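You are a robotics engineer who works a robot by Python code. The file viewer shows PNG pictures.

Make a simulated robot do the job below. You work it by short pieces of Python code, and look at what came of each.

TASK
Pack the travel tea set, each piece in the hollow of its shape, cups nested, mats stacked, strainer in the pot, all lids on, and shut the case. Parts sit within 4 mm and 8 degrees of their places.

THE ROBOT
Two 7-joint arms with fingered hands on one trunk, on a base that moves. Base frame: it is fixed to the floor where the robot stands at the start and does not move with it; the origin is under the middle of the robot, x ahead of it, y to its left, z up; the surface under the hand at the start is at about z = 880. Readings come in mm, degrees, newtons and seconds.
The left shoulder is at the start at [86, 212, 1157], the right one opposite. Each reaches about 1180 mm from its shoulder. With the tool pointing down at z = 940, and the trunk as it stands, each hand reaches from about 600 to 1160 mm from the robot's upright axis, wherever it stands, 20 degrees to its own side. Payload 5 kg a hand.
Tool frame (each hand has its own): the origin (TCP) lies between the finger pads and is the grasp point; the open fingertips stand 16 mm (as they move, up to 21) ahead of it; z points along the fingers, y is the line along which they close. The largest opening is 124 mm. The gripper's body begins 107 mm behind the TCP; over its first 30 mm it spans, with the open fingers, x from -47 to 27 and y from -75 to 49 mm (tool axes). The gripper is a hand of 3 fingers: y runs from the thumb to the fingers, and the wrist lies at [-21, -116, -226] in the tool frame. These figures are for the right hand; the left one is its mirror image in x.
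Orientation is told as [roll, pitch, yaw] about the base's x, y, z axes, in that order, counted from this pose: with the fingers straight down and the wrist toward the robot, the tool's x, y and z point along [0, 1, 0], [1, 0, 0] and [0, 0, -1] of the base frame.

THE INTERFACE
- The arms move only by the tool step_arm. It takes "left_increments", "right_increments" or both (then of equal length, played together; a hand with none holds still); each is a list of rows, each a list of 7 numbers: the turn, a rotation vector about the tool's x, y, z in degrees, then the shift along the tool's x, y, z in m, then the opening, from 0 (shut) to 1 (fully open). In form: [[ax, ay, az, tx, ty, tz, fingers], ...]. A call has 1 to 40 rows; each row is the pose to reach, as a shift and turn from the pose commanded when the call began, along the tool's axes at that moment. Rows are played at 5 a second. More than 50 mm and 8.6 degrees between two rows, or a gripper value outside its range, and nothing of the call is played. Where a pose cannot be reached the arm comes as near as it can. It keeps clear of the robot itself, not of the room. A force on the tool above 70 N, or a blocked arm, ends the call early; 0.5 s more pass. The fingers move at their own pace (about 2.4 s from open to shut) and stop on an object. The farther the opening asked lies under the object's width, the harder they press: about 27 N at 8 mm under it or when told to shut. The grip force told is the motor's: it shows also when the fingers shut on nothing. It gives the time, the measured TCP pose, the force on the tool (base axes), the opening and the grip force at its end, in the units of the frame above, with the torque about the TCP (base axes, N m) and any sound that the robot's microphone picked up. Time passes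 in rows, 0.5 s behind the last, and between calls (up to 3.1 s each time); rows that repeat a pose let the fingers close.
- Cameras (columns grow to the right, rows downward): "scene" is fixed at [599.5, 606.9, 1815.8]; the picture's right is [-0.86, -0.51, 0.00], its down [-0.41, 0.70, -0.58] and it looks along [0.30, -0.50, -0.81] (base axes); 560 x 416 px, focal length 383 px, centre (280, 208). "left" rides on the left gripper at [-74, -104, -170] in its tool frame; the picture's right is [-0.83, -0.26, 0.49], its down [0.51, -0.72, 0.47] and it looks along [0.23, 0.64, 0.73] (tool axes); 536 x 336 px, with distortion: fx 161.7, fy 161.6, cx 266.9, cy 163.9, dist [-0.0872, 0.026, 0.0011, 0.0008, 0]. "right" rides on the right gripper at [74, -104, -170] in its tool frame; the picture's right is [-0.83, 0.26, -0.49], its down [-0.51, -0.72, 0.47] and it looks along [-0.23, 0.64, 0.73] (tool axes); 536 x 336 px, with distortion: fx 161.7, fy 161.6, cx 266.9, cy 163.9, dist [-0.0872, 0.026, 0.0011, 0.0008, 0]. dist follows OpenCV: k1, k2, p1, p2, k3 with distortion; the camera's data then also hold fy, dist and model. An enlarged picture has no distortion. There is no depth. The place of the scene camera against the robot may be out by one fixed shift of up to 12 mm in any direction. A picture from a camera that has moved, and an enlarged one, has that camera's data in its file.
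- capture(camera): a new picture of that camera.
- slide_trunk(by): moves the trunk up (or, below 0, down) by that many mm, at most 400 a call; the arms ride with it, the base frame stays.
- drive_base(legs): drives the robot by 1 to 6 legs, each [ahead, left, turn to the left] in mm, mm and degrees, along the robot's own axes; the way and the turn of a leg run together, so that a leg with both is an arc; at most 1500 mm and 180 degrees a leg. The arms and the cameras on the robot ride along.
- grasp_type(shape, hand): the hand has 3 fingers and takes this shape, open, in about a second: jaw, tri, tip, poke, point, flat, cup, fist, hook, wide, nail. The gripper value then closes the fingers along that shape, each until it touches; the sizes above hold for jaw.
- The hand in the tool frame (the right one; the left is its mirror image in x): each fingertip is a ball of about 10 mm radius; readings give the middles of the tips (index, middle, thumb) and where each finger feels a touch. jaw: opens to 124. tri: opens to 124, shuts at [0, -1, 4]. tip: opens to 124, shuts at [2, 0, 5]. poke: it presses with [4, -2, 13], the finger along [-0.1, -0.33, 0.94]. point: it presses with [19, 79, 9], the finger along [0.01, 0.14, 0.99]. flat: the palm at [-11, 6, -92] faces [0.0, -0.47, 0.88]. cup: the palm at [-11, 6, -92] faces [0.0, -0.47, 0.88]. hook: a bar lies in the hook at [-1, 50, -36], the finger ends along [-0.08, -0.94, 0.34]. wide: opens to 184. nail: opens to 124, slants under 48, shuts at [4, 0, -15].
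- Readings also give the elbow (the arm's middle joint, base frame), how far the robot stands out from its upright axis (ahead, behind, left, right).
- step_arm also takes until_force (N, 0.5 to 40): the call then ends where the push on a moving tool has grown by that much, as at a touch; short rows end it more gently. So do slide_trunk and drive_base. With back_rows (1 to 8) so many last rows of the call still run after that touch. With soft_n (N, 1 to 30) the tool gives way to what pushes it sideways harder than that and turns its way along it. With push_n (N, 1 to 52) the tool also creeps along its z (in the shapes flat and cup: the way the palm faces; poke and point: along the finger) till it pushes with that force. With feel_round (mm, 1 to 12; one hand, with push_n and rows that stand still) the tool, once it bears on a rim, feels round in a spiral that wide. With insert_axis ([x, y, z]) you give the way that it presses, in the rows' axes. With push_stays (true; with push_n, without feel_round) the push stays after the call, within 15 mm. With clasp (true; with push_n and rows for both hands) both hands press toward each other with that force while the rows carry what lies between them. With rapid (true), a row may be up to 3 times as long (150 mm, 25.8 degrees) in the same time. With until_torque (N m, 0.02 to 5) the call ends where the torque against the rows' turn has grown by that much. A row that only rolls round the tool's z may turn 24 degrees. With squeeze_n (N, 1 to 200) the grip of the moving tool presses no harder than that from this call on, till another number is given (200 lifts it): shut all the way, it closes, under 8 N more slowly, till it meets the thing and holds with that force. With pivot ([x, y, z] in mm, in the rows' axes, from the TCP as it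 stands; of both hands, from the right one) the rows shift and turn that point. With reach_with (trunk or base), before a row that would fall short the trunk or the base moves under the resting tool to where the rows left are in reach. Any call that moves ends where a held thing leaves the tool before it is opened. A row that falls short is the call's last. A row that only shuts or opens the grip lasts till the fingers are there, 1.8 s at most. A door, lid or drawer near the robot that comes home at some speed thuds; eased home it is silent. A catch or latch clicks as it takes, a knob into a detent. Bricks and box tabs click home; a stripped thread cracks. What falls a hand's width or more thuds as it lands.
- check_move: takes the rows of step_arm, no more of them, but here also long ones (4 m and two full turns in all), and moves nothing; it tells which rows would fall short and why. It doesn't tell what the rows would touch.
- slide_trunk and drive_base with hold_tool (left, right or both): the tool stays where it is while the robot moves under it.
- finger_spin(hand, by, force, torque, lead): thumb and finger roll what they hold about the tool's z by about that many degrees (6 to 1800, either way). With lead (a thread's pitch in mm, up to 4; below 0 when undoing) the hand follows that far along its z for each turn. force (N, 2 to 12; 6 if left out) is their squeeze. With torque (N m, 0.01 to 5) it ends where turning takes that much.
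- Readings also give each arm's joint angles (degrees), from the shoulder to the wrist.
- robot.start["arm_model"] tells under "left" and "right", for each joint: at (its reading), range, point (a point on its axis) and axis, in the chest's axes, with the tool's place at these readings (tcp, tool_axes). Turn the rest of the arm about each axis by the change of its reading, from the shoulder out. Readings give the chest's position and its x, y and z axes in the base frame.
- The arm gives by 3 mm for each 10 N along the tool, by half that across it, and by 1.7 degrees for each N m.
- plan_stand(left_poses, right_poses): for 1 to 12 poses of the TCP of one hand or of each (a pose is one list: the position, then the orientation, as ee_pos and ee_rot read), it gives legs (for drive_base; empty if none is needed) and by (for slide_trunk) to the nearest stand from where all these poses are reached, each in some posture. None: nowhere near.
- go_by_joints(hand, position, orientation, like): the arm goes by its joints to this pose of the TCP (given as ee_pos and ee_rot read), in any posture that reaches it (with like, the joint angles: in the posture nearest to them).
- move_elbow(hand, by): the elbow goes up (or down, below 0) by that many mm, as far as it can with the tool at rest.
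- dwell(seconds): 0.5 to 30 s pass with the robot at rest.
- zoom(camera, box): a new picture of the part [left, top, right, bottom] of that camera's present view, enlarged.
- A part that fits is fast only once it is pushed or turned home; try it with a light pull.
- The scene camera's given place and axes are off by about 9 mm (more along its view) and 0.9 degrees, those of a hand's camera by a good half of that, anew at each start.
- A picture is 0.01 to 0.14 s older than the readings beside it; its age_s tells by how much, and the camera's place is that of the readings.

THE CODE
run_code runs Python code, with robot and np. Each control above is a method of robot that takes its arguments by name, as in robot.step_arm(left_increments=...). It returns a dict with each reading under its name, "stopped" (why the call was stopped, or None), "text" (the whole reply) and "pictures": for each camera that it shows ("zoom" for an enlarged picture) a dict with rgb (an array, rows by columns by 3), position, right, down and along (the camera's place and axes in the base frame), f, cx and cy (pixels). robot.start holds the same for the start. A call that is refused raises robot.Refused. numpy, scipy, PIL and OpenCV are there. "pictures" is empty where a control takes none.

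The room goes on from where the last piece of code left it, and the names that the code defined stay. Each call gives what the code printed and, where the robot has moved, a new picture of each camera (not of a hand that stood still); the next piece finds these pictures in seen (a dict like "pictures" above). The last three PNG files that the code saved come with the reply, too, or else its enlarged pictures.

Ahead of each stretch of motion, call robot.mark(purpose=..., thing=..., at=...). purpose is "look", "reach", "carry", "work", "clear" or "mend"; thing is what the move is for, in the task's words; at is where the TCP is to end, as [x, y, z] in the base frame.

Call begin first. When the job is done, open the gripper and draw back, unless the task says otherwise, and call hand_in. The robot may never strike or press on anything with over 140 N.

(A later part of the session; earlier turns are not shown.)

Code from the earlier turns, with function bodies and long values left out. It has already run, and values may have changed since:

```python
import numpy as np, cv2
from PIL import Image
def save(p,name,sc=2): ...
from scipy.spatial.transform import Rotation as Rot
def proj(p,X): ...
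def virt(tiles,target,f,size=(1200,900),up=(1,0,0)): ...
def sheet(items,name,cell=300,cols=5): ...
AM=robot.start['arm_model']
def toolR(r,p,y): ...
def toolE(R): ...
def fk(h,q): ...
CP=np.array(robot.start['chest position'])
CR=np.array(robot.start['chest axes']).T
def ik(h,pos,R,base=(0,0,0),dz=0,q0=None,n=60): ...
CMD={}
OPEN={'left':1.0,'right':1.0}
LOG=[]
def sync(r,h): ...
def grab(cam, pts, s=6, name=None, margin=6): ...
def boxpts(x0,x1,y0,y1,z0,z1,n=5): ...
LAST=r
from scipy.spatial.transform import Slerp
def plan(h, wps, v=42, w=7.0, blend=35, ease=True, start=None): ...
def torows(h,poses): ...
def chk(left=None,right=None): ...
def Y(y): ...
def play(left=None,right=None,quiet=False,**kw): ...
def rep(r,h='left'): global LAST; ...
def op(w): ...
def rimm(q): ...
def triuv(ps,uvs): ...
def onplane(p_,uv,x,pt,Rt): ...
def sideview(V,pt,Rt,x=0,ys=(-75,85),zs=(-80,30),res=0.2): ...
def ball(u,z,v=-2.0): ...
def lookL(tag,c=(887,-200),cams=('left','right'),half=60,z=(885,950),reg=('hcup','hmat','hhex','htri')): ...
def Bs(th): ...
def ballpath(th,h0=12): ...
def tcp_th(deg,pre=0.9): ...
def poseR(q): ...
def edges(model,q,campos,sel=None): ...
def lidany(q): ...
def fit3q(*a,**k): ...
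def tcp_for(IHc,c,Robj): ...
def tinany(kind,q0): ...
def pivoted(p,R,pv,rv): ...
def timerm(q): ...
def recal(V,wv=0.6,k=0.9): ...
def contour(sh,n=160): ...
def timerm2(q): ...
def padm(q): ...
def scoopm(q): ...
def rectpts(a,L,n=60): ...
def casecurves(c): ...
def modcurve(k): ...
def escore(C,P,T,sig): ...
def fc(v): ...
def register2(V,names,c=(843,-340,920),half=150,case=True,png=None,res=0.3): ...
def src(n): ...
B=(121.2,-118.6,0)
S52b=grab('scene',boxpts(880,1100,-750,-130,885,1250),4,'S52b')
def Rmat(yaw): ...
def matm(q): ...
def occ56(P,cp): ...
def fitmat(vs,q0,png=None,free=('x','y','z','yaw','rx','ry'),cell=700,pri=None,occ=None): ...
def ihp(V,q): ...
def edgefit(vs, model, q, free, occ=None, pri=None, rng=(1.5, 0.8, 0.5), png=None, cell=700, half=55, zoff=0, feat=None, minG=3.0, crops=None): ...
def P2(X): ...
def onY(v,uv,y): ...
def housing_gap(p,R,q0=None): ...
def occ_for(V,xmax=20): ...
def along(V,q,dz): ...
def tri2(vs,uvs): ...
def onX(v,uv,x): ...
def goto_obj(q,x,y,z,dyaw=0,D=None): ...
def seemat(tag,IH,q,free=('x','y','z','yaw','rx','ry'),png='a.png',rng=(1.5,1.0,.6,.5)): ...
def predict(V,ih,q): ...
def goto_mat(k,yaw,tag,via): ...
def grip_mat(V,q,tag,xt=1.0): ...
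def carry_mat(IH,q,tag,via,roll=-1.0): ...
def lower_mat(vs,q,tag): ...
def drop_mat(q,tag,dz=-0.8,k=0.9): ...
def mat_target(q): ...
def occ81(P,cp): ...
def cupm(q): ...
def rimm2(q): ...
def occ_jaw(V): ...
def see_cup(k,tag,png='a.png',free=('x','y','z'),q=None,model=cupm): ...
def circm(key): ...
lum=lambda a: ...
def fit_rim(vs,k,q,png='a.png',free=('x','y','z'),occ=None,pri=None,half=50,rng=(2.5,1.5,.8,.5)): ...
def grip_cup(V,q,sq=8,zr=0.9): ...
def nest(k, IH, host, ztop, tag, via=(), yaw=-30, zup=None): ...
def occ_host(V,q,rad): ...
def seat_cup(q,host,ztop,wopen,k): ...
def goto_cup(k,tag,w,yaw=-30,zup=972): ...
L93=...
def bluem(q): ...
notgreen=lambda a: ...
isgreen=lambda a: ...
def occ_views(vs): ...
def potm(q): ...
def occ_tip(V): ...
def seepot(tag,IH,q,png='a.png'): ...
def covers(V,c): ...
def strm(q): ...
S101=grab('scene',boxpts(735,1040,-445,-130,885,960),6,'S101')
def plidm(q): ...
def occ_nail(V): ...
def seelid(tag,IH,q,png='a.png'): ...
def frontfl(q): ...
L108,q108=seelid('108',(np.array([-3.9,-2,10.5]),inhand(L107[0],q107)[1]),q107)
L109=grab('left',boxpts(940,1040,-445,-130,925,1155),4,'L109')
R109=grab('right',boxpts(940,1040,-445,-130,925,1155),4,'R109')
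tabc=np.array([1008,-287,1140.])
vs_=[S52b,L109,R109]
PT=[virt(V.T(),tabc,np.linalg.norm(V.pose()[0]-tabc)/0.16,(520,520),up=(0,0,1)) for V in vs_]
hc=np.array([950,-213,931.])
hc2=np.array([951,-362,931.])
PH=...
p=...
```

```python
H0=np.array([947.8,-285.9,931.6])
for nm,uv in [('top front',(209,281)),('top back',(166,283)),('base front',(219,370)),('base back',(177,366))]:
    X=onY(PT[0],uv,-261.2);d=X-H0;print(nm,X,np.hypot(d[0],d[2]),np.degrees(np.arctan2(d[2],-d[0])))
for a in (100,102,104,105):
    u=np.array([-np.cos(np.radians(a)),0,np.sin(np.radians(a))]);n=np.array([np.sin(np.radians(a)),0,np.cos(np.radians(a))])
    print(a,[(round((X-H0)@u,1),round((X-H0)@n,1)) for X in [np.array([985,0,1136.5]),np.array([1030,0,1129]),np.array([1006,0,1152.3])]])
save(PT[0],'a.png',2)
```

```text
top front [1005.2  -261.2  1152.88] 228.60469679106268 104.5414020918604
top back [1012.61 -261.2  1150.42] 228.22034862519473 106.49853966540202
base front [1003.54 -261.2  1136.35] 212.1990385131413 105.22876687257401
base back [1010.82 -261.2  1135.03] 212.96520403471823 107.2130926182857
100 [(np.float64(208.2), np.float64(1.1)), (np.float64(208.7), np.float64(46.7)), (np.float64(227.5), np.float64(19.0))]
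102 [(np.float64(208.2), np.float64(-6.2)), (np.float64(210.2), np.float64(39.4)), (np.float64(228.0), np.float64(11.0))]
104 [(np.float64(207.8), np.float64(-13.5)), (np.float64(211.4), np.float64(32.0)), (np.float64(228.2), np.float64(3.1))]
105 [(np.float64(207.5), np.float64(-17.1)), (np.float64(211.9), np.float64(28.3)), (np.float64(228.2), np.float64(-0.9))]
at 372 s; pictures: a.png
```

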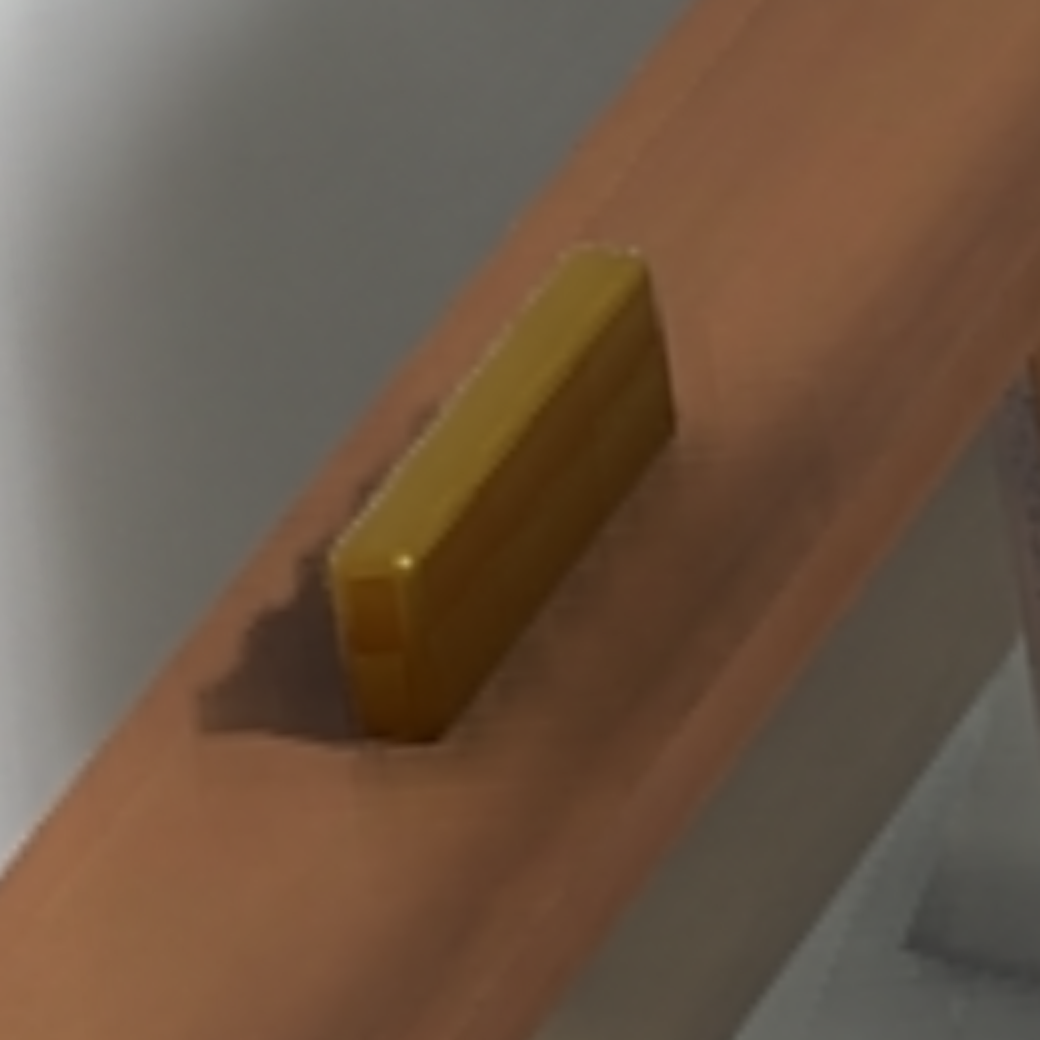

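```python
YW=0.57
RZ=Rot.from_euler('z',YW,degrees=True).as_matrix()
def lidax(a):
    a=np.radians(a);return RZ@np.array([-np.cos(a),0,np.sin(a)]),RZ@np.array([np.sin(a),0,np.cos(a)])
def lidpt(a,u,n,w=0.):
    U,N=lidax(a);return H0+u*U+n*N+w*RZ[:,1]
print(toolR(0,-30,0))
def handpose(a,pit,u=224.,n=22.8,pv=(4.2,-3,-5.8),yaw=0):
    R=RZ@toolR(0,-pit,0)
    return lidpt(a,u,n)-R@np.array(pv),R
print(AM['right']['range'])
for bx in (121.2,60,0,-50):
    q=np.array(LAST['right_joint angles']);print('base',bx)
    for a,pit in [(100,0),(80,12),(60,28),(40,43),(20,57),(0,70)]:
        p,R=handpose(a,pit);q,err,mg,W=ik('right',p,R,(bx,-118.6,0),q0=q)
        print(a,p.round(),round(err,1),q.round(),mg.min().round(),'elbow',W[3].round(),'wrist',W[5].round())
```

```text
[[ 0.    0.87  0.5 ]
 [ 1.    0.    0.  ]
 [ 0.    0.5  -0.87]]
[[-66.0, 170.0], [-23.0, 147.0], [-147.0, 147.0], [2.0, 144.0], [-164.0, 164.0], [-115.0, 115.0], [-172.0, 172.0]]
base 121.2
100 [1012. -289. 1142.] 0.0 [126.  38. -70.  86.  65. -87.  44.] 28.0 elbow [ 604. -597. 1196.] wrist [ 897. -312. 1368.]
80 [ 936. -290. 1151.] 0.0 [127.  48. -72. 108.  58. -83.  57.] 32.0 elbow [ 550. -664. 1197.] wrist [ 776. -313. 1348.]
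60 [ 861. -291. 1133.] 0.0 [122.  57. -72. 129.  40. -81.  70.] 15.0 elbow [ 496. -714. 1168.] wrist [ 653. -314. 1278.]
40 [ 797. -292. 1091.] 3.6 [112.  63. -75. 144.  13. -82.  81.] 0.0 elbow [ 452. -742. 1120.] wrist [ 561. -316. 1177.]
20 [ 752. -292. 1029.] 83.0 [ 91.  66. -77. 144. -24. -82.  88.] 0.0 elbow [ 407. -752. 1044.] wrist [ 541. -330. 1039.]
0 [ 730. -292.  955.] 0.0 [ 69.  63. -76. 143. -59. -79.  96.] 1.0 elbow [ 360. -741.  963.] wrist [ 479. -316.  924.]
base 60
100 [1012. -289. 1142.] 0.0 [125.  32. -67.  74.  61. -85.  37.] 30.0 elbow [ 570. -553. 1190.] wrist [ 897. -312. 1368.]
80 [ 936. -290. 1151.] 0.0 [125.  43. -70.  98.  56. -81.  51.] 34.0 elbow [ 517. -634. 1184.] wrist [ 776. -313. 1348.]
60 [ 861. -291. 1133.] 0.0 [120.  53. -70. 120.  38. -77.  65.] 24.0 elbow [ 460. -693. 1153.] wrist [ 653. -314. 1278.]
40 [ 797. -292. 1091.] 0.0 [109.  60. -72. 136.  13. -77.  78.] 8.0 elbow [ 411. -727. 1105.] wrist [ 559. -315. 1177.]
20 [ 752. -292. 1029.] 0.0 [ 91.  62. -73. 142. -21. -76.  87.] 2.0 elbow [ 367. -738. 1035.] wrist [ 500. -316. 1055.]
0 [ 730. -292.  955.] 0.0 [ 72.  60. -73. 137. -55. -74.  97.] 7.0 elbow [ 323. -729.  958.] wrist [ 479. -316.  924.]
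base 0
100 [1012. -289. 1142.] 0.0 [125.  24. -63.  59.  58. -82.  29.] 33.0 elbow [ 535. -497. 1190.] wrist [ 897. -312. 1368.]
80 [ 936. -290. 1151.] 0.0 [122.  38. -66.  87.  53. -79.  45.] 36.0 elbow [ 485. -597. 1170.] wrist [ 776. -313. 1348.]
60 [ 861. -291. 1133.] 0.0 [116.  49. -67. 111.  37. -74.  60.] 33.0 elbow [ 427. -667. 1135.] wrist [ 653. -314. 1278.]
40 [ 797. -292. 1091.] 0.0 [106.  56. -68. 127.  12. -72.  74.] 17.0 elbow [ 374. -708. 1086.] wrist [ 559. -315. 1177.]
20 [ 752. -292. 1029.] 0.0 [ 90.  59. -69. 134. -19. -70.  85.] 10.0 elbow [ 326. -722. 1019.] wrist [ 500. -316. 1055.]
0 [ 730. -292.  955.] 0.0 [ 73.  57. -68. 130. -52. -68.  97.] 14.0 elbow [ 283. -713.  945.] wrist [ 479. -316.  924.]
base -50
100 [1012. -289. 1142.] 0.0 [126.  16. -59.  41.  55. -78.  20.] 37.0 elbow [ 502. -433. 1206.] wrist [ 897. -312. 1368.]
80 [ 936. -290. 1151.] 0.0 [121.  32. -62.  77.  51. -77.  38.] 38.0 elbow [ 458. -559. 1161.] wrist [ 776. -313. 1348.]
60 [ 861. -291. 1133.] 0.0 [114.  44. -63. 103.  36. -72.  55.] 41.0 elbow [ 400. -641. 1118.] wrist [ 653. -314. 1278.]
40 [ 797. -292. 1091.] 0.0 [103.  52. -64. 120.  12. -68.  69.] 24.0 elbow [ 344. -687. 1066.] wrist [ 559. -315. 1177.]
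20 [ 752. -292. 1029.] 0.0 [ 88.  55. -64. 127. -18. -65.  82.] 17.0 elbow [ 293. -704.  999.] wrist [ 500. -316. 1055.]
0 [ 730. -292.  955.] 0.0 [ 72.  53. -63. 123. -50. -62.  97.] 21.0 elbow [ 247. -694.  926.] wrist [ 479. -316.  924.]
at 372 s; pictures: none, as the robot has not moved
```

```python
def handpose(a,pit,u=224.,n=22.8,pv=(-4.2,-3,-5.8),yaw=0):
    R=RZ@toolR(0,-pit,0)
    return lidpt(a,u,n)-R@np.array(pv),R
print(AM['left']['range'])
q=np.array(LAST['left_joint angles'])
for a,pit in [(100,0),(80,12),(60,28),(40,43),(20,57),(0,70)]:
    p,R=handpose(a,pit);q,err,mg,W=ik('left',p,R,B,q0=q)
    print(a,p.round(),round(err,1),q.round(),mg.min().round(),'sh',W[1].round(),'elbow',W[3].round(),'wrist',W[5].round())
p0,R0=CMD['left']
rows=[(p0+[0,0,35],R0,op(22)),(np.array([880,-230,1120.]),Y(-20),op(22)),(np.array([930,-280,1195.]),Y(0),op(22)),(np.array([1012,-282,1180.]),Y(0),op(22))]
for a in range(100,-1,-5):
    p,R=handpose(a,np.interp(a,[0,80,100],[70,12,0]));rows.append((p,R,op(22)))
chk(left=rows)
```

```text
[[-66.0, 170.0], [-23.0, 147.0], [-147.0, 147.0], [2.0, 144.0], [-164.0, 164.0], [-115.0, 115.0], [-172.0, 172.0]]
100 [1012. -281. 1142.] 0.0 [139.   6. -89.  68.  71. -81.  64.] 29.0 sh [ 207.   93. 1158.] elbow [ 667.  111. 1294.] wrist [ 896. -261. 1368.]
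80 [ 935. -282. 1151.] 0.0 [138.  13. -86.  91.  57. -87.  79.] 28.0 sh [ 207.   93. 1158.] elbow [ 664.  163. 1287.] wrist [ 775. -262. 1348.]
60 [ 861. -283. 1133.] 0.0 [139.  15. -92. 111.  41. -94.  95.] 21.0 sh [ 207.   93. 1158.] elbow [ 660.  180. 1292.] wrist [ 653. -263. 1278.]
40 [ 797. -283. 1091.] 0.0 [ 141.   11. -102.  123.   26. -105.  111.] 10.0 sh [ 207.   93. 1158.] elbow [ 663.  149. 1299.] wrist [ 558. -264. 1177.]
20 [ 752. -284. 1029.] 49.3 [ 134.    4. -113.  128.    6. -115.  116.] 0.0 sh [ 207.   93. 1158.] elbow [ 680.   95. 1238.] wrist [ 498. -265. 1055.]
0 [ 730. -284.  955.] 0.0 [ 65.  11. -76. 123. -68. -85.  65.] 21.0 sh [ 207.   93. 1158.] elbow [473. 148. 762.] wrist [ 479. -265.  924.]
left hand would fall short: row 24, 25 (row 24: joint 2, 6 at its end (1 is at the shoulder); short by 10.0 mm and 2.0 degrees; another posture of the arm reaches the last pose; with reach_with the robot looks for a place from which the rows are in reach)
left fingertips at the last pose, as now bent (base frame): [[725.0, -289.0, 980.0], [675.0, -271.0, 970.0], [707.0, -287.0, 939.0]]
at 372 s; pictures: scene
```

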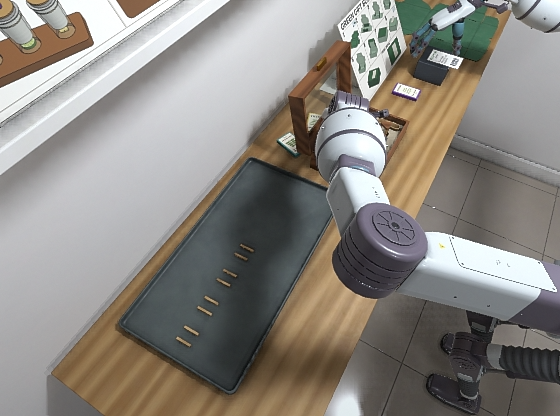

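```python
def handpose(a,pit,be=0,u=222.,n=22.8,pv=(-4.2,-2,-5.8)):
    R=RZ@toolR(0,-pit,0)@Rot.from_euler('y',be,degrees=True).as_matrix()
    return lidpt(a,u,n)-R@np.array(pv),R
for be in (-15,-25,-35):
    print('beta',be);q=np.array(LAST['left_joint angles'])
    for a,pit in [(100,0),(80,12),(60,28),(40,43),(20,57),(10,63),(0,70)]:
        p,R=handpose(a,pit,be);q,err,mg,W=ik('left',p,R,B,q0=q)
        print(a,p.round(),round(err,1),q.round(),mg.min().round(),'elbow',W[3].round(),'wrist',W[5].round())
    p0,R0=CMD['left'];p1,R1=handpose(100,0,be)
    rows=[(p0+[0,0,35],R0,op(22)),(np.array([880,-230,1120.]),Y(-20),op(22)),(np.array([930,-280,1195.]),R1,op(22)),(p1+[0,0,35],R1,op(22))]
    for a in range(100,-1,-5):
        p,R=handpose(a,np.interp(a,[0,80,100],[70,12,0]),be);rows.append((p,R,op(22)))
    p,R=handpose(0,70,be);rows.append((p+[-30,0,0],R,op(22)))
    chk(left=rows)
print(type(LOG),len(LOG),type(LOG[-1]))
```

```text
beta -15
100 [1011. -283. 1140.] 0.0 [136.  13. -86.  75.  73. -72.  71.] 34.0 elbow [ 668.  167. 1269.] wrist [ 894. -205. 1352.]
80 [ 935. -283. 1148.] 0.0 [132.  19. -81.  97.  55. -78.  84.] 37.0 elbow [ 664.  213. 1241.] wrist [ 777. -206. 1332.]
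60 [ 861. -284. 1130.] 0.0 [129.  21. -83. 116.  34. -86.  96.] 28.0 elbow [ 663.  233. 1214.] wrist [ 659. -207. 1263.]
40 [ 798. -285. 1088.] 0.0 [122.  20. -88. 128.   9. -96. 100.] 16.0 elbow [ 669.  223. 1152.] wrist [ 568. -208. 1165.]
20 [ 754. -285. 1027.] 0.0 [ 90.  18. -80. 132. -31. -94.  79.] 12.0 elbow [606. 204. 915.] wrist [ 512. -209. 1046.]
10 [ 740. -285.  991.] 0.0 [ 72.  16. -73. 130. -48. -80.  71.] 14.0 elbow [514. 195. 803.] wrist [ 497. -209.  985.]
0 [ 733. -285.  954.] 0.0 [ 63.  17. -72. 126. -63. -70.  75.] 18.0 elbow [453. 203. 760.] wrist [ 493. -209.  918.]
every row is in reach
left fingertips at the last pose, as now bent (base frame): [[696.0, -286.0, 979.0], [652.0, -258.0, 967.0], [679.0, -284.0, 937.0]]
beta -25
100 [1011. -284. 1139.] 0.0 [134.  17. -85.  79.  74. -64.  76.] 36.0 elbow [ 665.  200. 1253.] wrist [ 894. -170. 1335.]
80 [ 935. -285. 1148.] 0.0 [129.  22. -79.  99.  53. -71.  88.] 41.0 elbow [ 660.  243. 1213.] wrist [ 780. -172. 1315.]
60 [ 862. -285. 1130.] 0.0 [123.  25. -78. 118.  30. -78.  98.] 26.0 elbow [ 656.  263. 1166.] wrist [ 667. -173. 1248.]
40 [ 799. -286. 1088.] 0.0 [112.  24. -81. 130.   3. -86.  98.] 14.0 elbow [ 651.  258. 1081.] wrist [ 580. -174. 1152.]
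20 [ 754. -286. 1027.] 0.0 [ 92.  23. -81. 133. -29. -83.  88.] 11.0 elbow [599. 250. 929.] wrist [ 526. -174. 1036.]
10 [ 740. -287.  991.] 0.0 [ 78.  23. -78. 132. -44. -75.  84.] 12.0 elbow [538. 249. 847.] wrist [ 513. -174.  977.]
0 [ 733. -287.  954.] 0.0 [ 69.  24. -77. 128. -59. -66.  87.] 16.0 elbow [485. 254. 801.] wrist [ 509. -174.  912.]
every row is in reach
left fingertips at the last pose, as now bent (base frame): [[697.0, -285.0, 979.0], [658.0, -251.0, 965.0], [680.0, -283.0, 937.0]]
beta -35
100 [1011. -285. 1139.] 0.0 [132.  21. -85.  82.  74. -55.  81.] 38.0 elbow [ 661.  230. 1236.] wrist [ 894. -139. 1312.]
80 [ 935. -286. 1148.] 0.0 [126.  26. -78. 102.  52. -62.  93.] 42.0 elbow [ 652.  270. 1190.] wrist [ 785. -141. 1292.]
60 [ 862. -287. 1130.] 0.0 [117.  28. -75. 119.  27. -69. 100.] 25.0 elbow [ 644.  288. 1125.] wrist [ 677. -142. 1228.]
40 [ 799. -287. 1088.] 0.0 [105.  28. -76. 130.  -0. -74.  99.] 14.0 elbow [ 627.  287. 1031.] wrist [ 595. -142. 1135.]
20 [ 754. -288. 1027.] 0.0 [ 89.  28. -78. 133. -29. -70.  95.] 11.0 elbow [575. 286. 918.] wrist [ 545. -143. 1024.]
10 [ 740. -288.  991.] 0.0 [ 79.  28. -77. 131. -43. -63.  93.] 13.0 elbow [529. 287. 859.] wrist [ 533. -143.  966.]
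0 [ 733. -288.  954.] 0.0 [ 70.  28. -75. 127. -59. -55.  97.] 17.0 elbow [480. 288. 815.] wrist [ 530. -143.  904.]
every row is in reach
left fingertips at the last pose, as now bent (base frame): [[697.0, -284.0, 979.0], [664.0, -245.0, 962.0], [681.0, -281.0, 937.0]]
<class 'list'> 157 <class 'dict'>
at 372 s; pictures: scene
```

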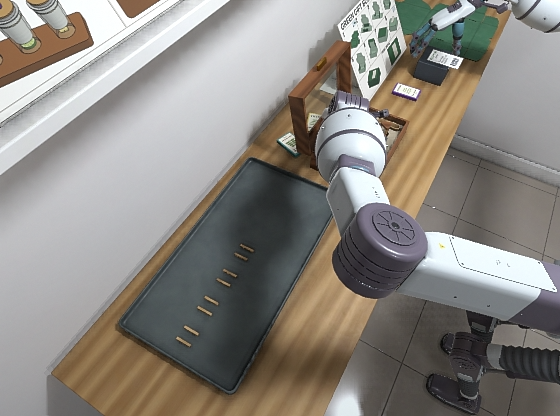

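```python
def simik(h,rows,q,base=B,gain=0.0,sub=4):
    rg=np.array(AM[h]['range']);mid=rg.mean(1);hw=(rg[:,1]-rg[:,0])/2;q=np.array(q,float);out=[]
    pp,Rp=CMD[h]
    for pos,R,_ in rows:
        n=max(sub,int(np.linalg.norm(pos-pp)/5));sl=Slerp([0,1],Rot.from_matrix([Rp,R]))
        for t in np.linspace(0,1,n+1)[1:]:
            pt=pp+(pos-pp)*t;Rt0=sl(t).as_matrix()
            pc=CR.T@(pt-[base[0],base[1],0]-CP);Rc=CR.T@Rt0
            for it in range(3):
                p,Rt,P,A=fk(h,q);e=np.r_[(pc-p)/300,Rot.from_matrix(Rc@Rt.T).as_rotvec()]
                J=np.vstack([np.cross(A,p-P).T/300,A.T]);Ji=J.T@np.linalg.inv(J@J.T+1e-4*np.eye(6))
                g=-((q-mid)/hw)**7*gain
                q=np.clip(q+np.degrees(Ji@e+(np.eye(7)-np.linalg.pinv(J)@J)@g),rg[:,0],rg[:,1])
        p,Rt,P,A=fk(h,q);W=(CR@P.T+CP[:,None]).T+[base[0],base[1],0]
        out.append((q.copy(),np.linalg.norm(pc-p),W[3],W[5]));pp,Rp=pos,R
    return out
def arcrows(be,fp=70):
    p0,R0=CMD['left'];p1,R1=handpose(100,0,be)
    rows=[(p0+[0,0,35],R0,op(22)),(np.array([880,-230,1120.]),Y(-20),op(22)),(np.array([930,-280,1195.]),R1,op(22)),(p1+[0,0,35],R1,op(22))]
    for a in range(100,-1,-5):
        p,R=handpose(a,np.interp(a,[0,80,100],[fp,12,0]),be);rows.append((p,R,op(22)))
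    return rows
for be in (0,-20,-30):
    o=simik('left',arcrows(be),LAST['left_joint angles']);print(be)
    for i in (3,8,12,16,20,22,24): print(i+1,o[i][0].round(),round(o[i][1],1),o[i][2].round(),o[i][3].round())
for be,fp in ((-5,70),(-10,70),(-15,78),(-20,78),(-20,85),(-30,85)):
    print(be,fp,robot.check_move(left_increments=torows('left',arcrows(be,fp)))['text'].split('\n')[0][:230])
for r in LOG:
    if r.get('left_shape')=='nail' and r['left_gripper_width']<14: print(r['time'],r['left_gripper_width'],r['left_grasp_force'],r['left_fingertips'])
```

```text
0
4 [ 155.    3. -113.   66.   95.  -68.   63.] 0.0 [ 620.   86. 1403.] [ 895. -261. 1401.]
9 [ 163.    7. -118.   91.   79.  -62.   89.] 0.0 [ 584.  124. 1453.] [ 775. -262. 1345.]
13 [ 168.    6. -120.  110.   60.  -69.  115.] 0.0 [ 556.  116. 1487.] [ 656. -263. 1281.]
17 [ 168.   -0. -124.  123.   46.  -85.  136.] 0.0 [ 557.   60. 1485.] [ 562. -264. 1183.]
21 [ 162.  -13. -130.  127.   37. -106.  152.] 0.0 [ 576.  -40. 1434.] [ 501. -265. 1060.]
23 [ 157.  -20. -135.  126.   35. -115.  158.] 4.0 [ 585.  -93. 1388.] [ 485. -265.  992.]
25 [ 153.  -23. -143.  123.   39. -115.  168.] 46.4 [ 593. -114. 1354.] [ 509. -250.  941.]
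-20
4 [ 152.   13. -108.   75.   94.  -54.   73.] 0.0 [ 627.  166. 1379.] [ 894. -187. 1379.]
9 [ 158.   17. -114.   98.   70.  -49.  101.] 0.0 [ 596.  205. 1416.] [ 778. -188. 1324.]
13 [ 159.   19. -115.  116.   43.  -61.  124.] 0.0 [ 588.  216. 1422.] [ 666. -190. 1261.]
17 [ 156.   15. -119.  129.   22.  -80.  138.] 0.0 [ 611.  184. 1401.] [ 576. -190. 1166.]
21 [ 149.    5. -128.  133.    5. -103.  145.] 0.0 [ 647.  106. 1350.] [ 519. -191. 1047.]
23 [ 144.   -1. -134.  131.   -3. -114.  146.] 0.0 [ 660.   60. 1312.] [ 504. -191.  982.]
25 [ 137.   -3. -139.  127.  -14. -115.  142.] 30.7 [ 676.   41. 1249.] [ 498. -190.  915.]
-30
4 [ 149.   17. -107.   79.   93.  -47.   78.] 0.0 [ 629.  201. 1360.] [ 894. -154. 1359.]
9 [ 154.   22. -112.  101.   63.  -43.  107.] 0.0 [ 603.  242. 1385.] [ 782. -156. 1304.]
13 [ 152.   25. -110.  118.   34.  -57.  127.] 0.0 [ 604.  263. 1367.] [ 674. -157. 1243.]
17 [ 147.   23. -114.  130.   11.  -76.  136.] 0.0 [ 628.  246. 1330.] [ 589. -158. 1151.]
21 [ 139.   16. -123.  134.  -12.  -95.  138.] 0.0 [ 662.  195. 1272.] [ 535. -158. 1036.]
23 [ 135.   12. -130.  132.  -23. -103.  137.] 0.0 [ 675.  163. 1237.] [ 522. -158.  973.]
25 [ 131.    8. -136.  128.  -32. -110.  137.] 0.0 [ 684.  131. 1201.] [ 519. -158.  908.]
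-5 70 every row is in reach
-10 70 every row is in reach
-15 78 every row is in reach
-20 78 every row is in reach
-20 85 every row is in reach
-30 85 every row is in reach
155.0 0.1 11.6 [[-6.0, 3.8, -16.0], [13.4, -3.3, -71.0], [-2.1, -9.9, -17.2]]
362.5 6.4 7.8 [[-5.9, 12.1, -14.1], [13.2, -5.6, -67.7], [-3.2, -17.7, -16.2]]
363.7 6.5 8.3 [[-6.0, 11.0, -14.1], [12.8, -1.6, -71.3], [-3.2, -17.7, -16.2]]
367.2 6.4 7.4 [[-6.0, 11.0, -14.1], [12.8, -1.6, -71.3], [-3.2, -17.7, -16.2]]
369.2 5.5 8.1 [[-6.0, 11.0, -14.1], [12.8, -1.6, -71.3], [-3.2, -17.7, -16.2]]
370.3 6.3 8.4 [[-6.0, 11.0, -14.1], [12.8, -1.6, -71.3], [-2.2, -17.7, -15.0]]
at 372 s; pictures: scene
```

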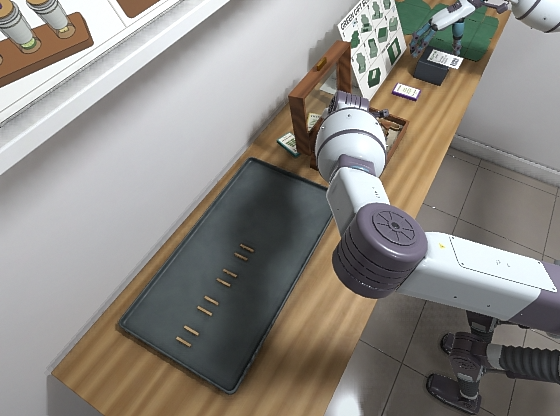

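```python
PV=(4.2,-3,-5.8)
def handpose(a,pit,be=0,u=222.,n=22.8,pv=PV):
    R=RZ@toolR(0,-pit,0)@Rot.from_euler('y',be,degrees=True).as_matrix()
    return lidpt(a,u,n)-R@np.array(pv),R
def arcR(dx,be=0,fp=70):
    p1,R1=handpose(100,0,be);D=np.array([dx,0,0.])
    rows=[(np.array([880,-420,1200.])+D,Y(10),op(22)),(p1+[0,0,40]+D,R1,op(22))]
    for a in range(100,-1,-5):
        p,R=handpose(a,np.interp(a,[0,80,100],[fp,12,0]),be);rows.append((p+D,R,op(22)))
    rows.append((p+D+[-35,0,5],R,op(22)))
    return rows
for dx in (0,40,70,100,130,160,190):
    print(dx,robot.check_move(right_increments=torows('right',arcR(dx)))['text'].split('\n')[0][:260])
ps=[list(p)+list(toolE(R)) for p,R,_ in arcR(0)[1::2]]
print(robot.plan_stand(right_poses=ps)['text'])
o=simik('right',arcR(110),LAST['right_joint angles'])
for i in (1,2,6,10,14,18,20,22,23): print(i+1,o[i][0].round(),round(o[i][1],1),(o[i][2]-[110,0,0]).round(),(o[i][3]-[110,0,0]).round())
for r in LOG:
    if r.get('right_shape')=='nail' and r['right_gripper_width']<30: print(r['time'],r['right_gripper_width'],r['right_grasp_force'],r['right_fingertips'])
```

```text
0 right hand would fall short: row 16, 17, 18, 19, 20, 21, 22, 23, 24 (row 16: joint 4 at its end (1 is at the shoulder); short by 16.0 mm and 3.0 degrees; the last pose is in reach with the trunk moved by 50.0 mm; with reach_with the robot looks for a place fro
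40 right hand would fall short: row 18, 19, 20, 21 (row 18: joint 4 at its end (1 is at the shoulder); short by 6.0 mm and 1.0 degrees; another posture of the arm reaches the last pose; with reach_with the robot looks for a place from which the rows are in reach)
70 every row is in reach
100 every row is in reach
130 every row is in reach
160 every row is in reach
190 every row is in reach
legs: []
by: 100.0
2 [126.  24. -61.  59.  58. -86.  28.] 0.0 [ 546. -495. 1206.] [ 896. -312. 1406.]
3 [123.  25. -61.  62.  57. -84.  30.] 0.0 [ 543. -506. 1181.] [ 896. -312. 1366.]
7 [118.  37. -60.  90.  50. -82.  43.] 0.0 [ 498. -594. 1145.] [ 776. -313. 1346.]
11 [111.  47. -60. 112.  37. -78.  56.] 0.0 [ 443. -660. 1106.] [ 658. -314. 1282.]
15 [101.  55. -61. 128.  15. -74.  69.] 0.0 [ 385. -702. 1062.] [ 563. -315. 1184.]
19 [ 87.  58. -65. 135. -17. -71.  82.] 0.0 [ 332. -721. 1008.] [ 502. -316. 1060.]
21 [ 80.  59. -67. 135. -35. -70.  90.] 0.0 [ 310. -722.  980.] [ 486. -316.  993.]
23 [ 74.  58. -70. 131. -52. -70.  98.] 0.0 [ 294. -717.  952.] [ 481. -316.  924.]
24 [ 72.  60. -71. 135. -53. -72.  97.] 0.0 [ 279. -726.  956.] [ 446. -316.  929.]
at 372 s; pictures: scene
```

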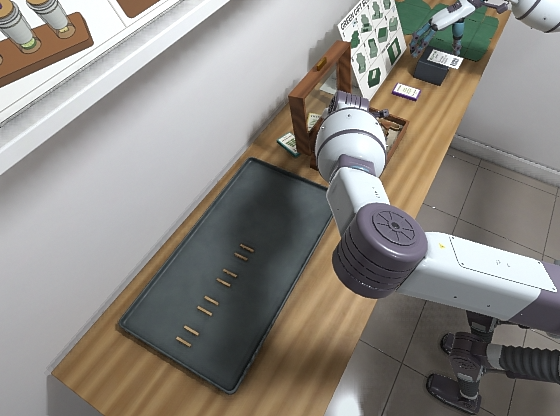

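```python
for dx in (0,-20,-40,-60,-80,-110):
    rr=arcR(0)
    sel=[rr[1],rr[2]]+[(p+[dx,0,0],R,o) for p,R,o in rr[12:24:2]+rr[17:18]+rr[23:]]
    ps=[list(p)+list(toolE(R)) for p,R,_ in sel]
    print(dx,robot.plan_stand(right_poses=ps)['text'].replace('\n',' '))
print(sorted(set((tuple(r['chest position']),tuple(r['chest axes'][0]),tuple(r['trunk travel left (down, up)'])) for r in LOG+[robot.start] if 'chest position' in r))[:12])
```

```text
0 legs: [] by: 100.0
-20 legs: [] by: 200.0
-40 legs: [] by: 200.0
-60 legs: [] by: 200.0
-80 legs: [] by: 200.0
-110 legs: [] by: 200.0
[((69.3, -0.2, 1168.5), (0.8428, 0.0, -0.5382), (-350.0, 213.0)), ((187.2, -119.7, 1169.9), (0.8447, 0.0002, -0.5353), (-351.0, 213.0)), ((188.1, -119.7, 1172.9), (0.8465, 0.0002, -0.5324), (-353.0, 210.0)), ((188.3, -119.1, 1172.7), (0.8448, -0.0001, -0.5351), (-351.0, 212.0)), ((188.5, -119.5, 1168.6), (0.8434, 0.0, -0.5372), (-351.0, 212.0)), ((188.6, -119.4, 1168.6), (0.8434, 0.0, -0.5373), (-351.0, 212.0)), ((188.6, -119.3, 1168.3), (0.8432, -0.0001, -0.5376), (-351.0, 213.0)), ((188.7, -119.5, 1168.3), (0.8432, 0.0, -0.5376), (-351.0, 213.0)), ((188.7, -119.3, 1168.3), (0.8432, -0.0001, -0.5376), (-351.0, 213.0)), ((188.7, -119.2, 1168.6), (0.8433, -0.0001, -0.5374), (-351.0, 213.0)), ((188.9, -119.5, 1173.6), (0.8458, 0.0, -0.5335), (-354.0, 210.0)), ((188.9, -119.0, 1167.4), (0.8437, 0.0004, -0.5368), (-351.0, 213.0))]
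at 372 s; pictures: scene
```

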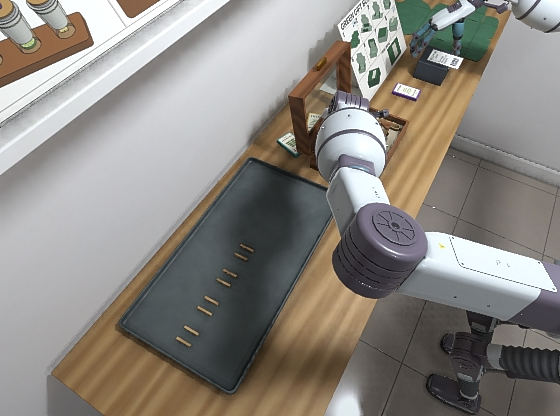

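```python
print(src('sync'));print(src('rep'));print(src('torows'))
robot.mark(purpose='clear',thing='pot lid',at=[892,-192,1129])
r=robot.slide_trunk(by=170)
print(r['text'])
```

```text
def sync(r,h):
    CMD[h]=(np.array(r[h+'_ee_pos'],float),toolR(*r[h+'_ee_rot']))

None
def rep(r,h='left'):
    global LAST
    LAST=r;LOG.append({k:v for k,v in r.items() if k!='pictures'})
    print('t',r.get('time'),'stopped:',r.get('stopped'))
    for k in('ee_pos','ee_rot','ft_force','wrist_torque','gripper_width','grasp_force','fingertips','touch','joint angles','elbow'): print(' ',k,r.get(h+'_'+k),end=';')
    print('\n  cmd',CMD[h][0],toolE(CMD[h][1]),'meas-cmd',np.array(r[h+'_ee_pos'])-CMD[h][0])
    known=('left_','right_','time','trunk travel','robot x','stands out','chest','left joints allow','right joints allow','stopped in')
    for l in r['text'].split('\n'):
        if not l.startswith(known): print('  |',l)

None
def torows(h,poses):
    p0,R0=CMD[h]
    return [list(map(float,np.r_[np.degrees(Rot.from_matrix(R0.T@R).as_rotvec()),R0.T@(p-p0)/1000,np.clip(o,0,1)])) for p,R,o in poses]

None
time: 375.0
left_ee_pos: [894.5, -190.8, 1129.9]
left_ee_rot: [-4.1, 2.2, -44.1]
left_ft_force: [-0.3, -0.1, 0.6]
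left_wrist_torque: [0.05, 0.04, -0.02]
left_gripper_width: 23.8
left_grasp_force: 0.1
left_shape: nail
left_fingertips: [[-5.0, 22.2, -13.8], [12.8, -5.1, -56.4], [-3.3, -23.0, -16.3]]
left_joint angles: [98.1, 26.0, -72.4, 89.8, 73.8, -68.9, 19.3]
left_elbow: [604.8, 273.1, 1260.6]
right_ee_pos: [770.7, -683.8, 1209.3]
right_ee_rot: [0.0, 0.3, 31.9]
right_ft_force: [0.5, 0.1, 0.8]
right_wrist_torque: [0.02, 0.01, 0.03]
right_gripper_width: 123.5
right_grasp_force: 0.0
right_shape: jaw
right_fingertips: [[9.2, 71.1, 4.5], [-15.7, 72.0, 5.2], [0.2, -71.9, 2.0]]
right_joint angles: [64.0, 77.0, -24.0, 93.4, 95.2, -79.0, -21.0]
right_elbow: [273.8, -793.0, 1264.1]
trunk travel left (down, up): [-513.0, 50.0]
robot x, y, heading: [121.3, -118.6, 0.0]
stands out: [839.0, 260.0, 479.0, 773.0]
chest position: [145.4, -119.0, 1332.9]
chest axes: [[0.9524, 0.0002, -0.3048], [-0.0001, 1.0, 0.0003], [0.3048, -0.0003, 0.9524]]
at 375 s; pictures: scene, right, left
```

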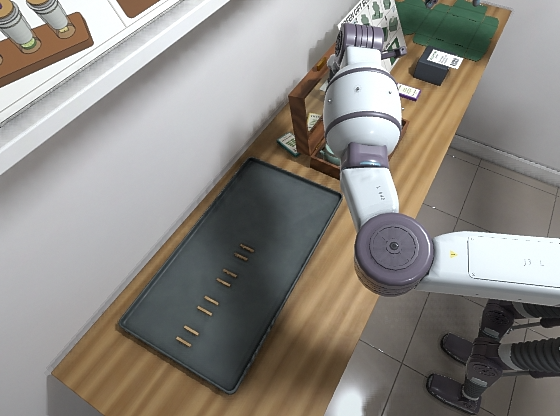

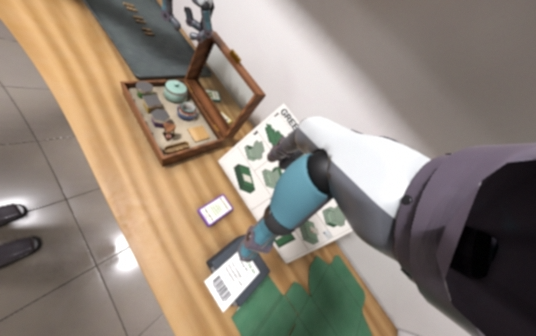

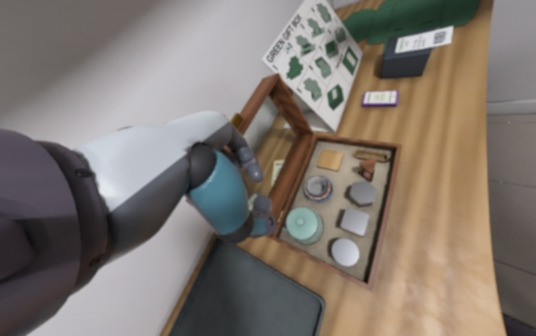

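```python
rep(r,'left');sync(r,'left');sync(r,'right')
CP0,CR0=CP.copy(),CR.copy()
CP=np.array(r['chest position'])-[121.3,-118.6,0];CR=np.array(r['chest axes']).T
print(CP0,CR0,CP,CR)
pts=boxpts(735,950,-445,-128,900,970)
Vl=grab('left',pts,5,'L110');Vr=grab('right',pts,6,'R110')
v=virt(Vl.T(),(842,-287,915),1500,(1400,1000),up=(1,0,0));save(v,'a.png',1)
v=virt(Vr.T(),(842,-287,915),2200,(1100,800),up=(0,0,1));save(v,'b.png',1)
for dx in (0,-30,-60,40):
    print(dx,robot.check_move(right_increments=torows('right',arcR(dx)))['text'].split('\n')[0][:260])
o=simik('right',arcR(0),r['right_joint angles'])
for i in (1,2,6,10,14,18,20,22,23): print(i+1,o[i][0].round(),round(o[i][1],1),(o[i][2]).round(),(o[i][3]).round())
```

```text
t 375.0 stopped: None
  ee_pos [894.5, -190.8, 1129.9];  ee_rot [-4.1, 2.2, -44.1];  ft_force [-0.3, -0.1, 0.6];  wrist_torque [0.05, 0.04, -0.02];  gripper_width 23.8;  grasp_force 0.1;  fingertips [[-5.0, 22.2, -13.8], [12.8, -5.1, -56.4], [-3.3, -23.0, -16.3]];  touch None;  joint angles [98.1, 26.0, -72.4, 89.8, 73.8, -68.9, 19.3];  elbow [604.8, 273.1, 1260.6];
  cmd [ 892.63 -191.39  961.3 ] [ -3.68   1.91 -44.02] meas-cmd [  1.87   0.59 168.6 ]
[  69.3   -0.2 1168.5] [[ 0.84  0.    0.54]
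 [ 0.    1.    0.  ]
 [-0.54  0.    0.84]] [  24.1   -0.4 1332.9] [[ 0.95 -0.    0.3 ]
 [ 0.    1.   -0.  ]
 [-0.3   0.    0.95]]
0 every row is in reach
-30 every row is in reach
-60 every row is in reach
40 every row is in reach
2 [ 89.  30. -48.  83.  44. -88.  35.] 0.0 [ 576. -548. 1210.] [ 896. -312. 1406.]
3 [ 86.  31. -49.  84.  43. -86.  36.] 0.0 [ 568. -551. 1190.] [ 896. -312. 1366.]
7 [ 78.  40. -47. 106.  35. -84.  46.] 0.0 [ 512. -615. 1157.] [ 776. -313. 1346.]
11 [ 67.  48. -47. 124.  19. -78.  57.] 0.0 [ 440. -666. 1122.] [ 658. -314. 1282.]
15 [ 52.  53. -49. 134.  -8. -70.  69.] 0.0 [ 359. -696. 1084.] [ 563. -315. 1184.]
19 [ 36.  54. -51. 133. -44. -63.  85.] 0.0 [ 281. -700. 1043.] [ 502. -316. 1060.]
21 [ 30.  52. -53. 129. -62. -61.  96.] 0.0 [ 253. -692. 1023.] [ 486. -316.  993.]
23 [ 27.  50. -55. 122. -78. -62. 107.] 0.0 [ 238. -678. 1004.] [ 481. -316.  924.]
24 [ 24.  52. -56. 125. -80. -65. 107.] 0.0 [ 220. -688. 1012.] [ 446. -316.  929.]
at 375 s; pictures: scene, a.png, b.png
```

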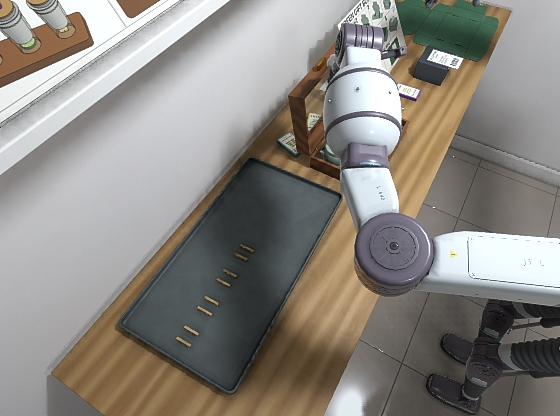

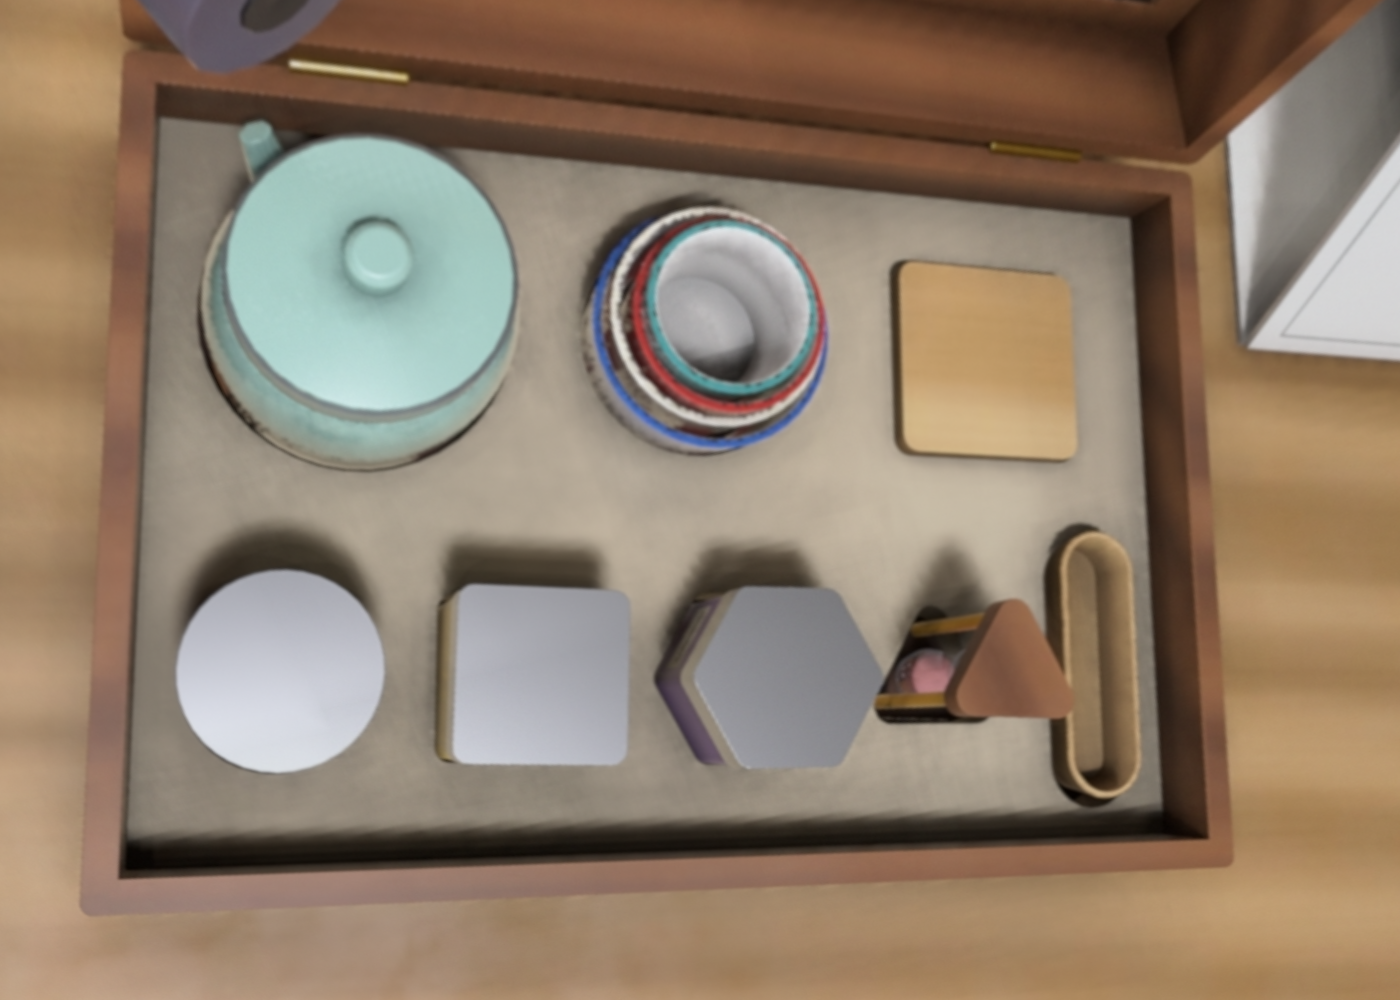

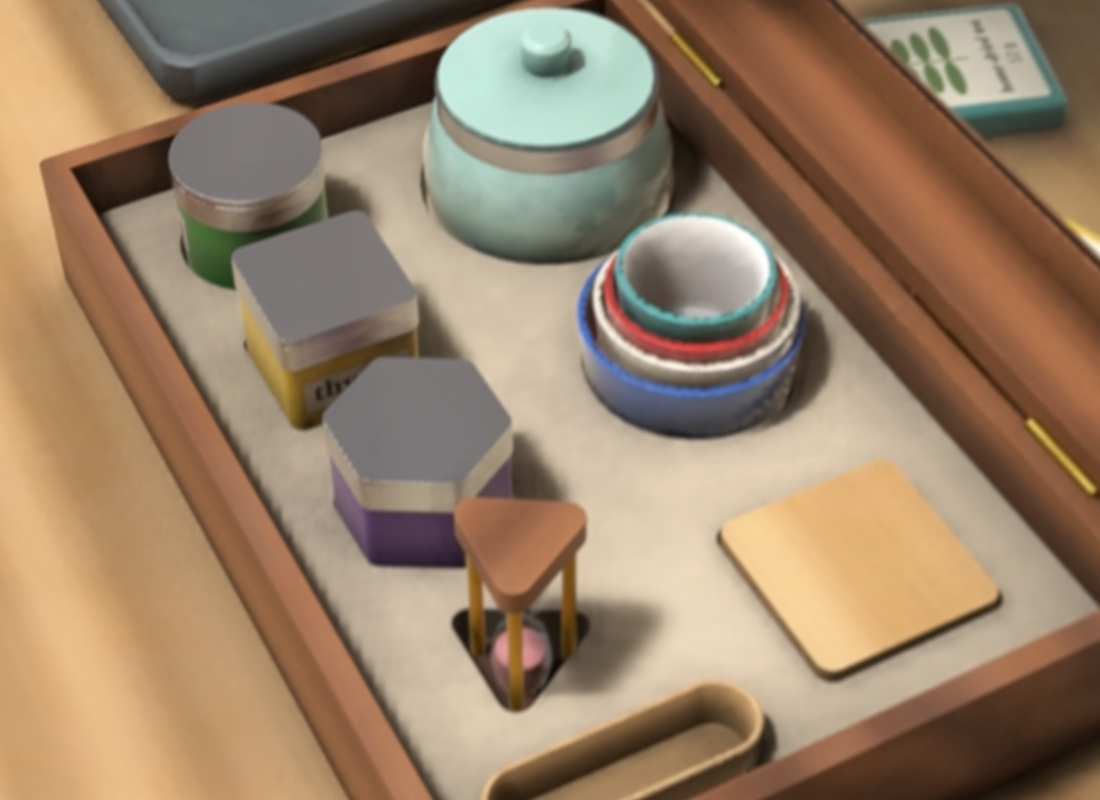

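```python
pG,RG=handpose(100,0,u=221.5)
hov=pG+[0,0,30];print(pG,hov)
robot.mark(purpose='reach',thing='tab of the case lid',at=[float(x) for x in pG])
r=robot.grasp_type(shape='nail',hand='right');OPEN['right']=1.0
rowsL=plan('left',[((868,-60,1125),Y(-45)),((820,240,1050),Y(-45))],v=40)
rowsR=plan('right',[((900,-430,1208),Y(12),op(40)),(hov+[-12,-25,14],RG,op(28)),(hov,RG,op(28))],v=38)
print(len(rowsL),len(rowsR))
t=chk(left=rowsL,right=rowsR)
if 'short' not in t:
    r=play(left=rowsL,right=rowsR)
```

```text
[1011.76 -289.46 1139.98] [1011.76 -289.46 1169.98]
13 14
every row is in reach
left fingertips at the last pose, as now bent (base frame): [[830.0, 221.0, 1064.0], [824.0, 252.0, 1107.0], [800.0, 254.0, 1066.0]]
right fingertips at the last pose, as now bent (base frame): [[1080.0, -288.0, 1169.0], [1004.0, -302.0, 1224.0], [937.0, -290.0, 1170.0]]
t 379.5 stopped: None
  ee_pos [819.8, 239.5, 1051.7];  ee_rot [0.1, 0.0, -44.9];  ft_force [0.2, 0.2, 0.0];  wrist_torque [0.0, 0.0, 0.01];  gripper_width 23.8;  grasp_force 0.1;  fingertips [[-5.0, 22.2, -13.8], [12.8, -5.1, -56.4], [-3.3, -23.0, -16.3]];  touch None;  joint angles [83.1, 69.1, -65.7, 101.5, 92.2, -57.2, -17.4];  elbow [350.7, 528.9, 1255.2];
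  cmd [ 820.  240. 1050.] [  0.   0. -45.] meas-cmd [-0.2 -0.5  1.7]
t 379.5 stopped: None
  ee_pos [1009.7, -289.1, 1171.1];  ee_rot [0.1, 0.0, 0.6];  ft_force [0.4, -0.2, -0.4];  wrist_torque [0.03, 0.02, -0.01];  gripper_width 29.3;  grasp_force 0.1;  fingertips [[4.9, 24.1, -15.0], [-13.3, -5.0, -57.5], [2.6, -25.4, -17.8]];  touch None;  joint angles [87.6, 30.3, -48.1, 83.7, 44.0, -87.9, 35.2];  elbow [571.4, -549.7, 1204.0];
  cmd [1011.76 -289.46 1169.98] [0.   0.   0.57] meas-cmd [-2.06  0.36  1.12]
at 379 s; pictures: scene, right, left
```

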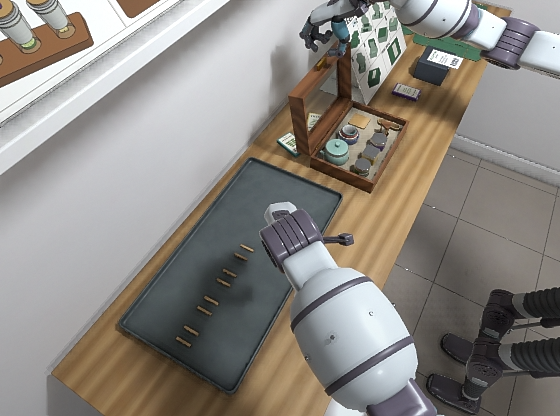

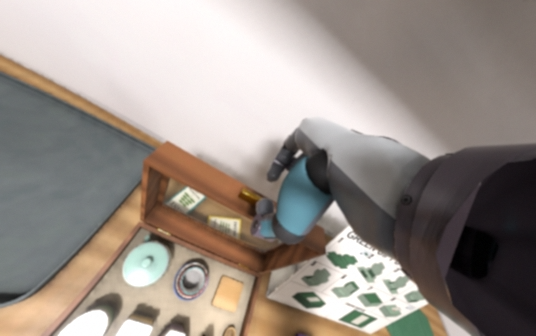

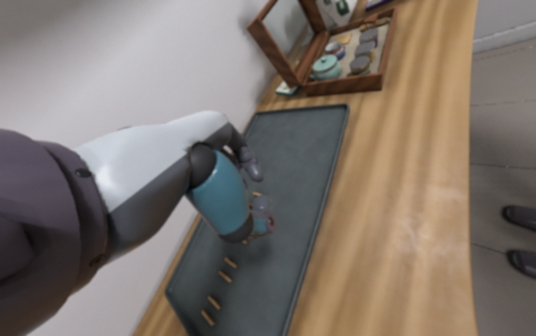

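```python
pts=boxpts(965,1055,-330,-245,1125,1200)
Vs=grab('scene',pts,6,'S111');Vr=grab('right',pts,6,'R111')
c=np.array([1009,-286,1158.])
vs=virt(Vs.T(),c,np.linalg.norm(Vs.pose()[0]-c)/0.15,(800,800),up=(0,0,1))
vr=virt(Vr.T(),c,np.linalg.norm(Vr.pose()[0]-c)/0.12,(800,800),up=(0,0,1))
def tabedges(a):
    P=[[[lidpt(a,u,n,w) for w in(-24.5,24.5)] for n in(18.9,26.7)] for u in(210.5,227.5)];P=np.array(P)
    E=[]
    for i in(0,1):
        for j in(0,1):
            E+=[(P[i,j,0],P[i,j,1]),(P[i,0,j],P[i,1,j]),(P[0,i,j],P[1,i,j])]
    return E
def overlay(v,a,h='right'):
    im=v['rgb'].copy()
    for A,Bq in tabedges(a):
        uv=proj(v,np.array([A,Bq]));cv2.line(im,tuple(uv[0].round().astype(int)),tuple(uv[1].round().astype(int)),(0,255,0),1)
    p=np.array(LAST[h+'_ee_pos']);R=toolR(*LAST[h+'_ee_rot'])
    for t in LAST[h+'_fingertips']:
        X=p+R@np.array(t);uv=proj(v,X[None])[0];rr=10*v['f']/np.linalg.norm(X-v['position']);cv2.circle(im,tuple(uv.round().astype(int)),int(rr),(255,0,0),1)
    return im
Image.fromarray(np.hstack([overlay(vs,100),overlay(vr,100)])).save('a.png')
Image.fromarray(np.hstack([vs['rgb'],vr['rgb']])).save('b.png')
```

```text
at 379 s; pictures: a.png, b.png
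```

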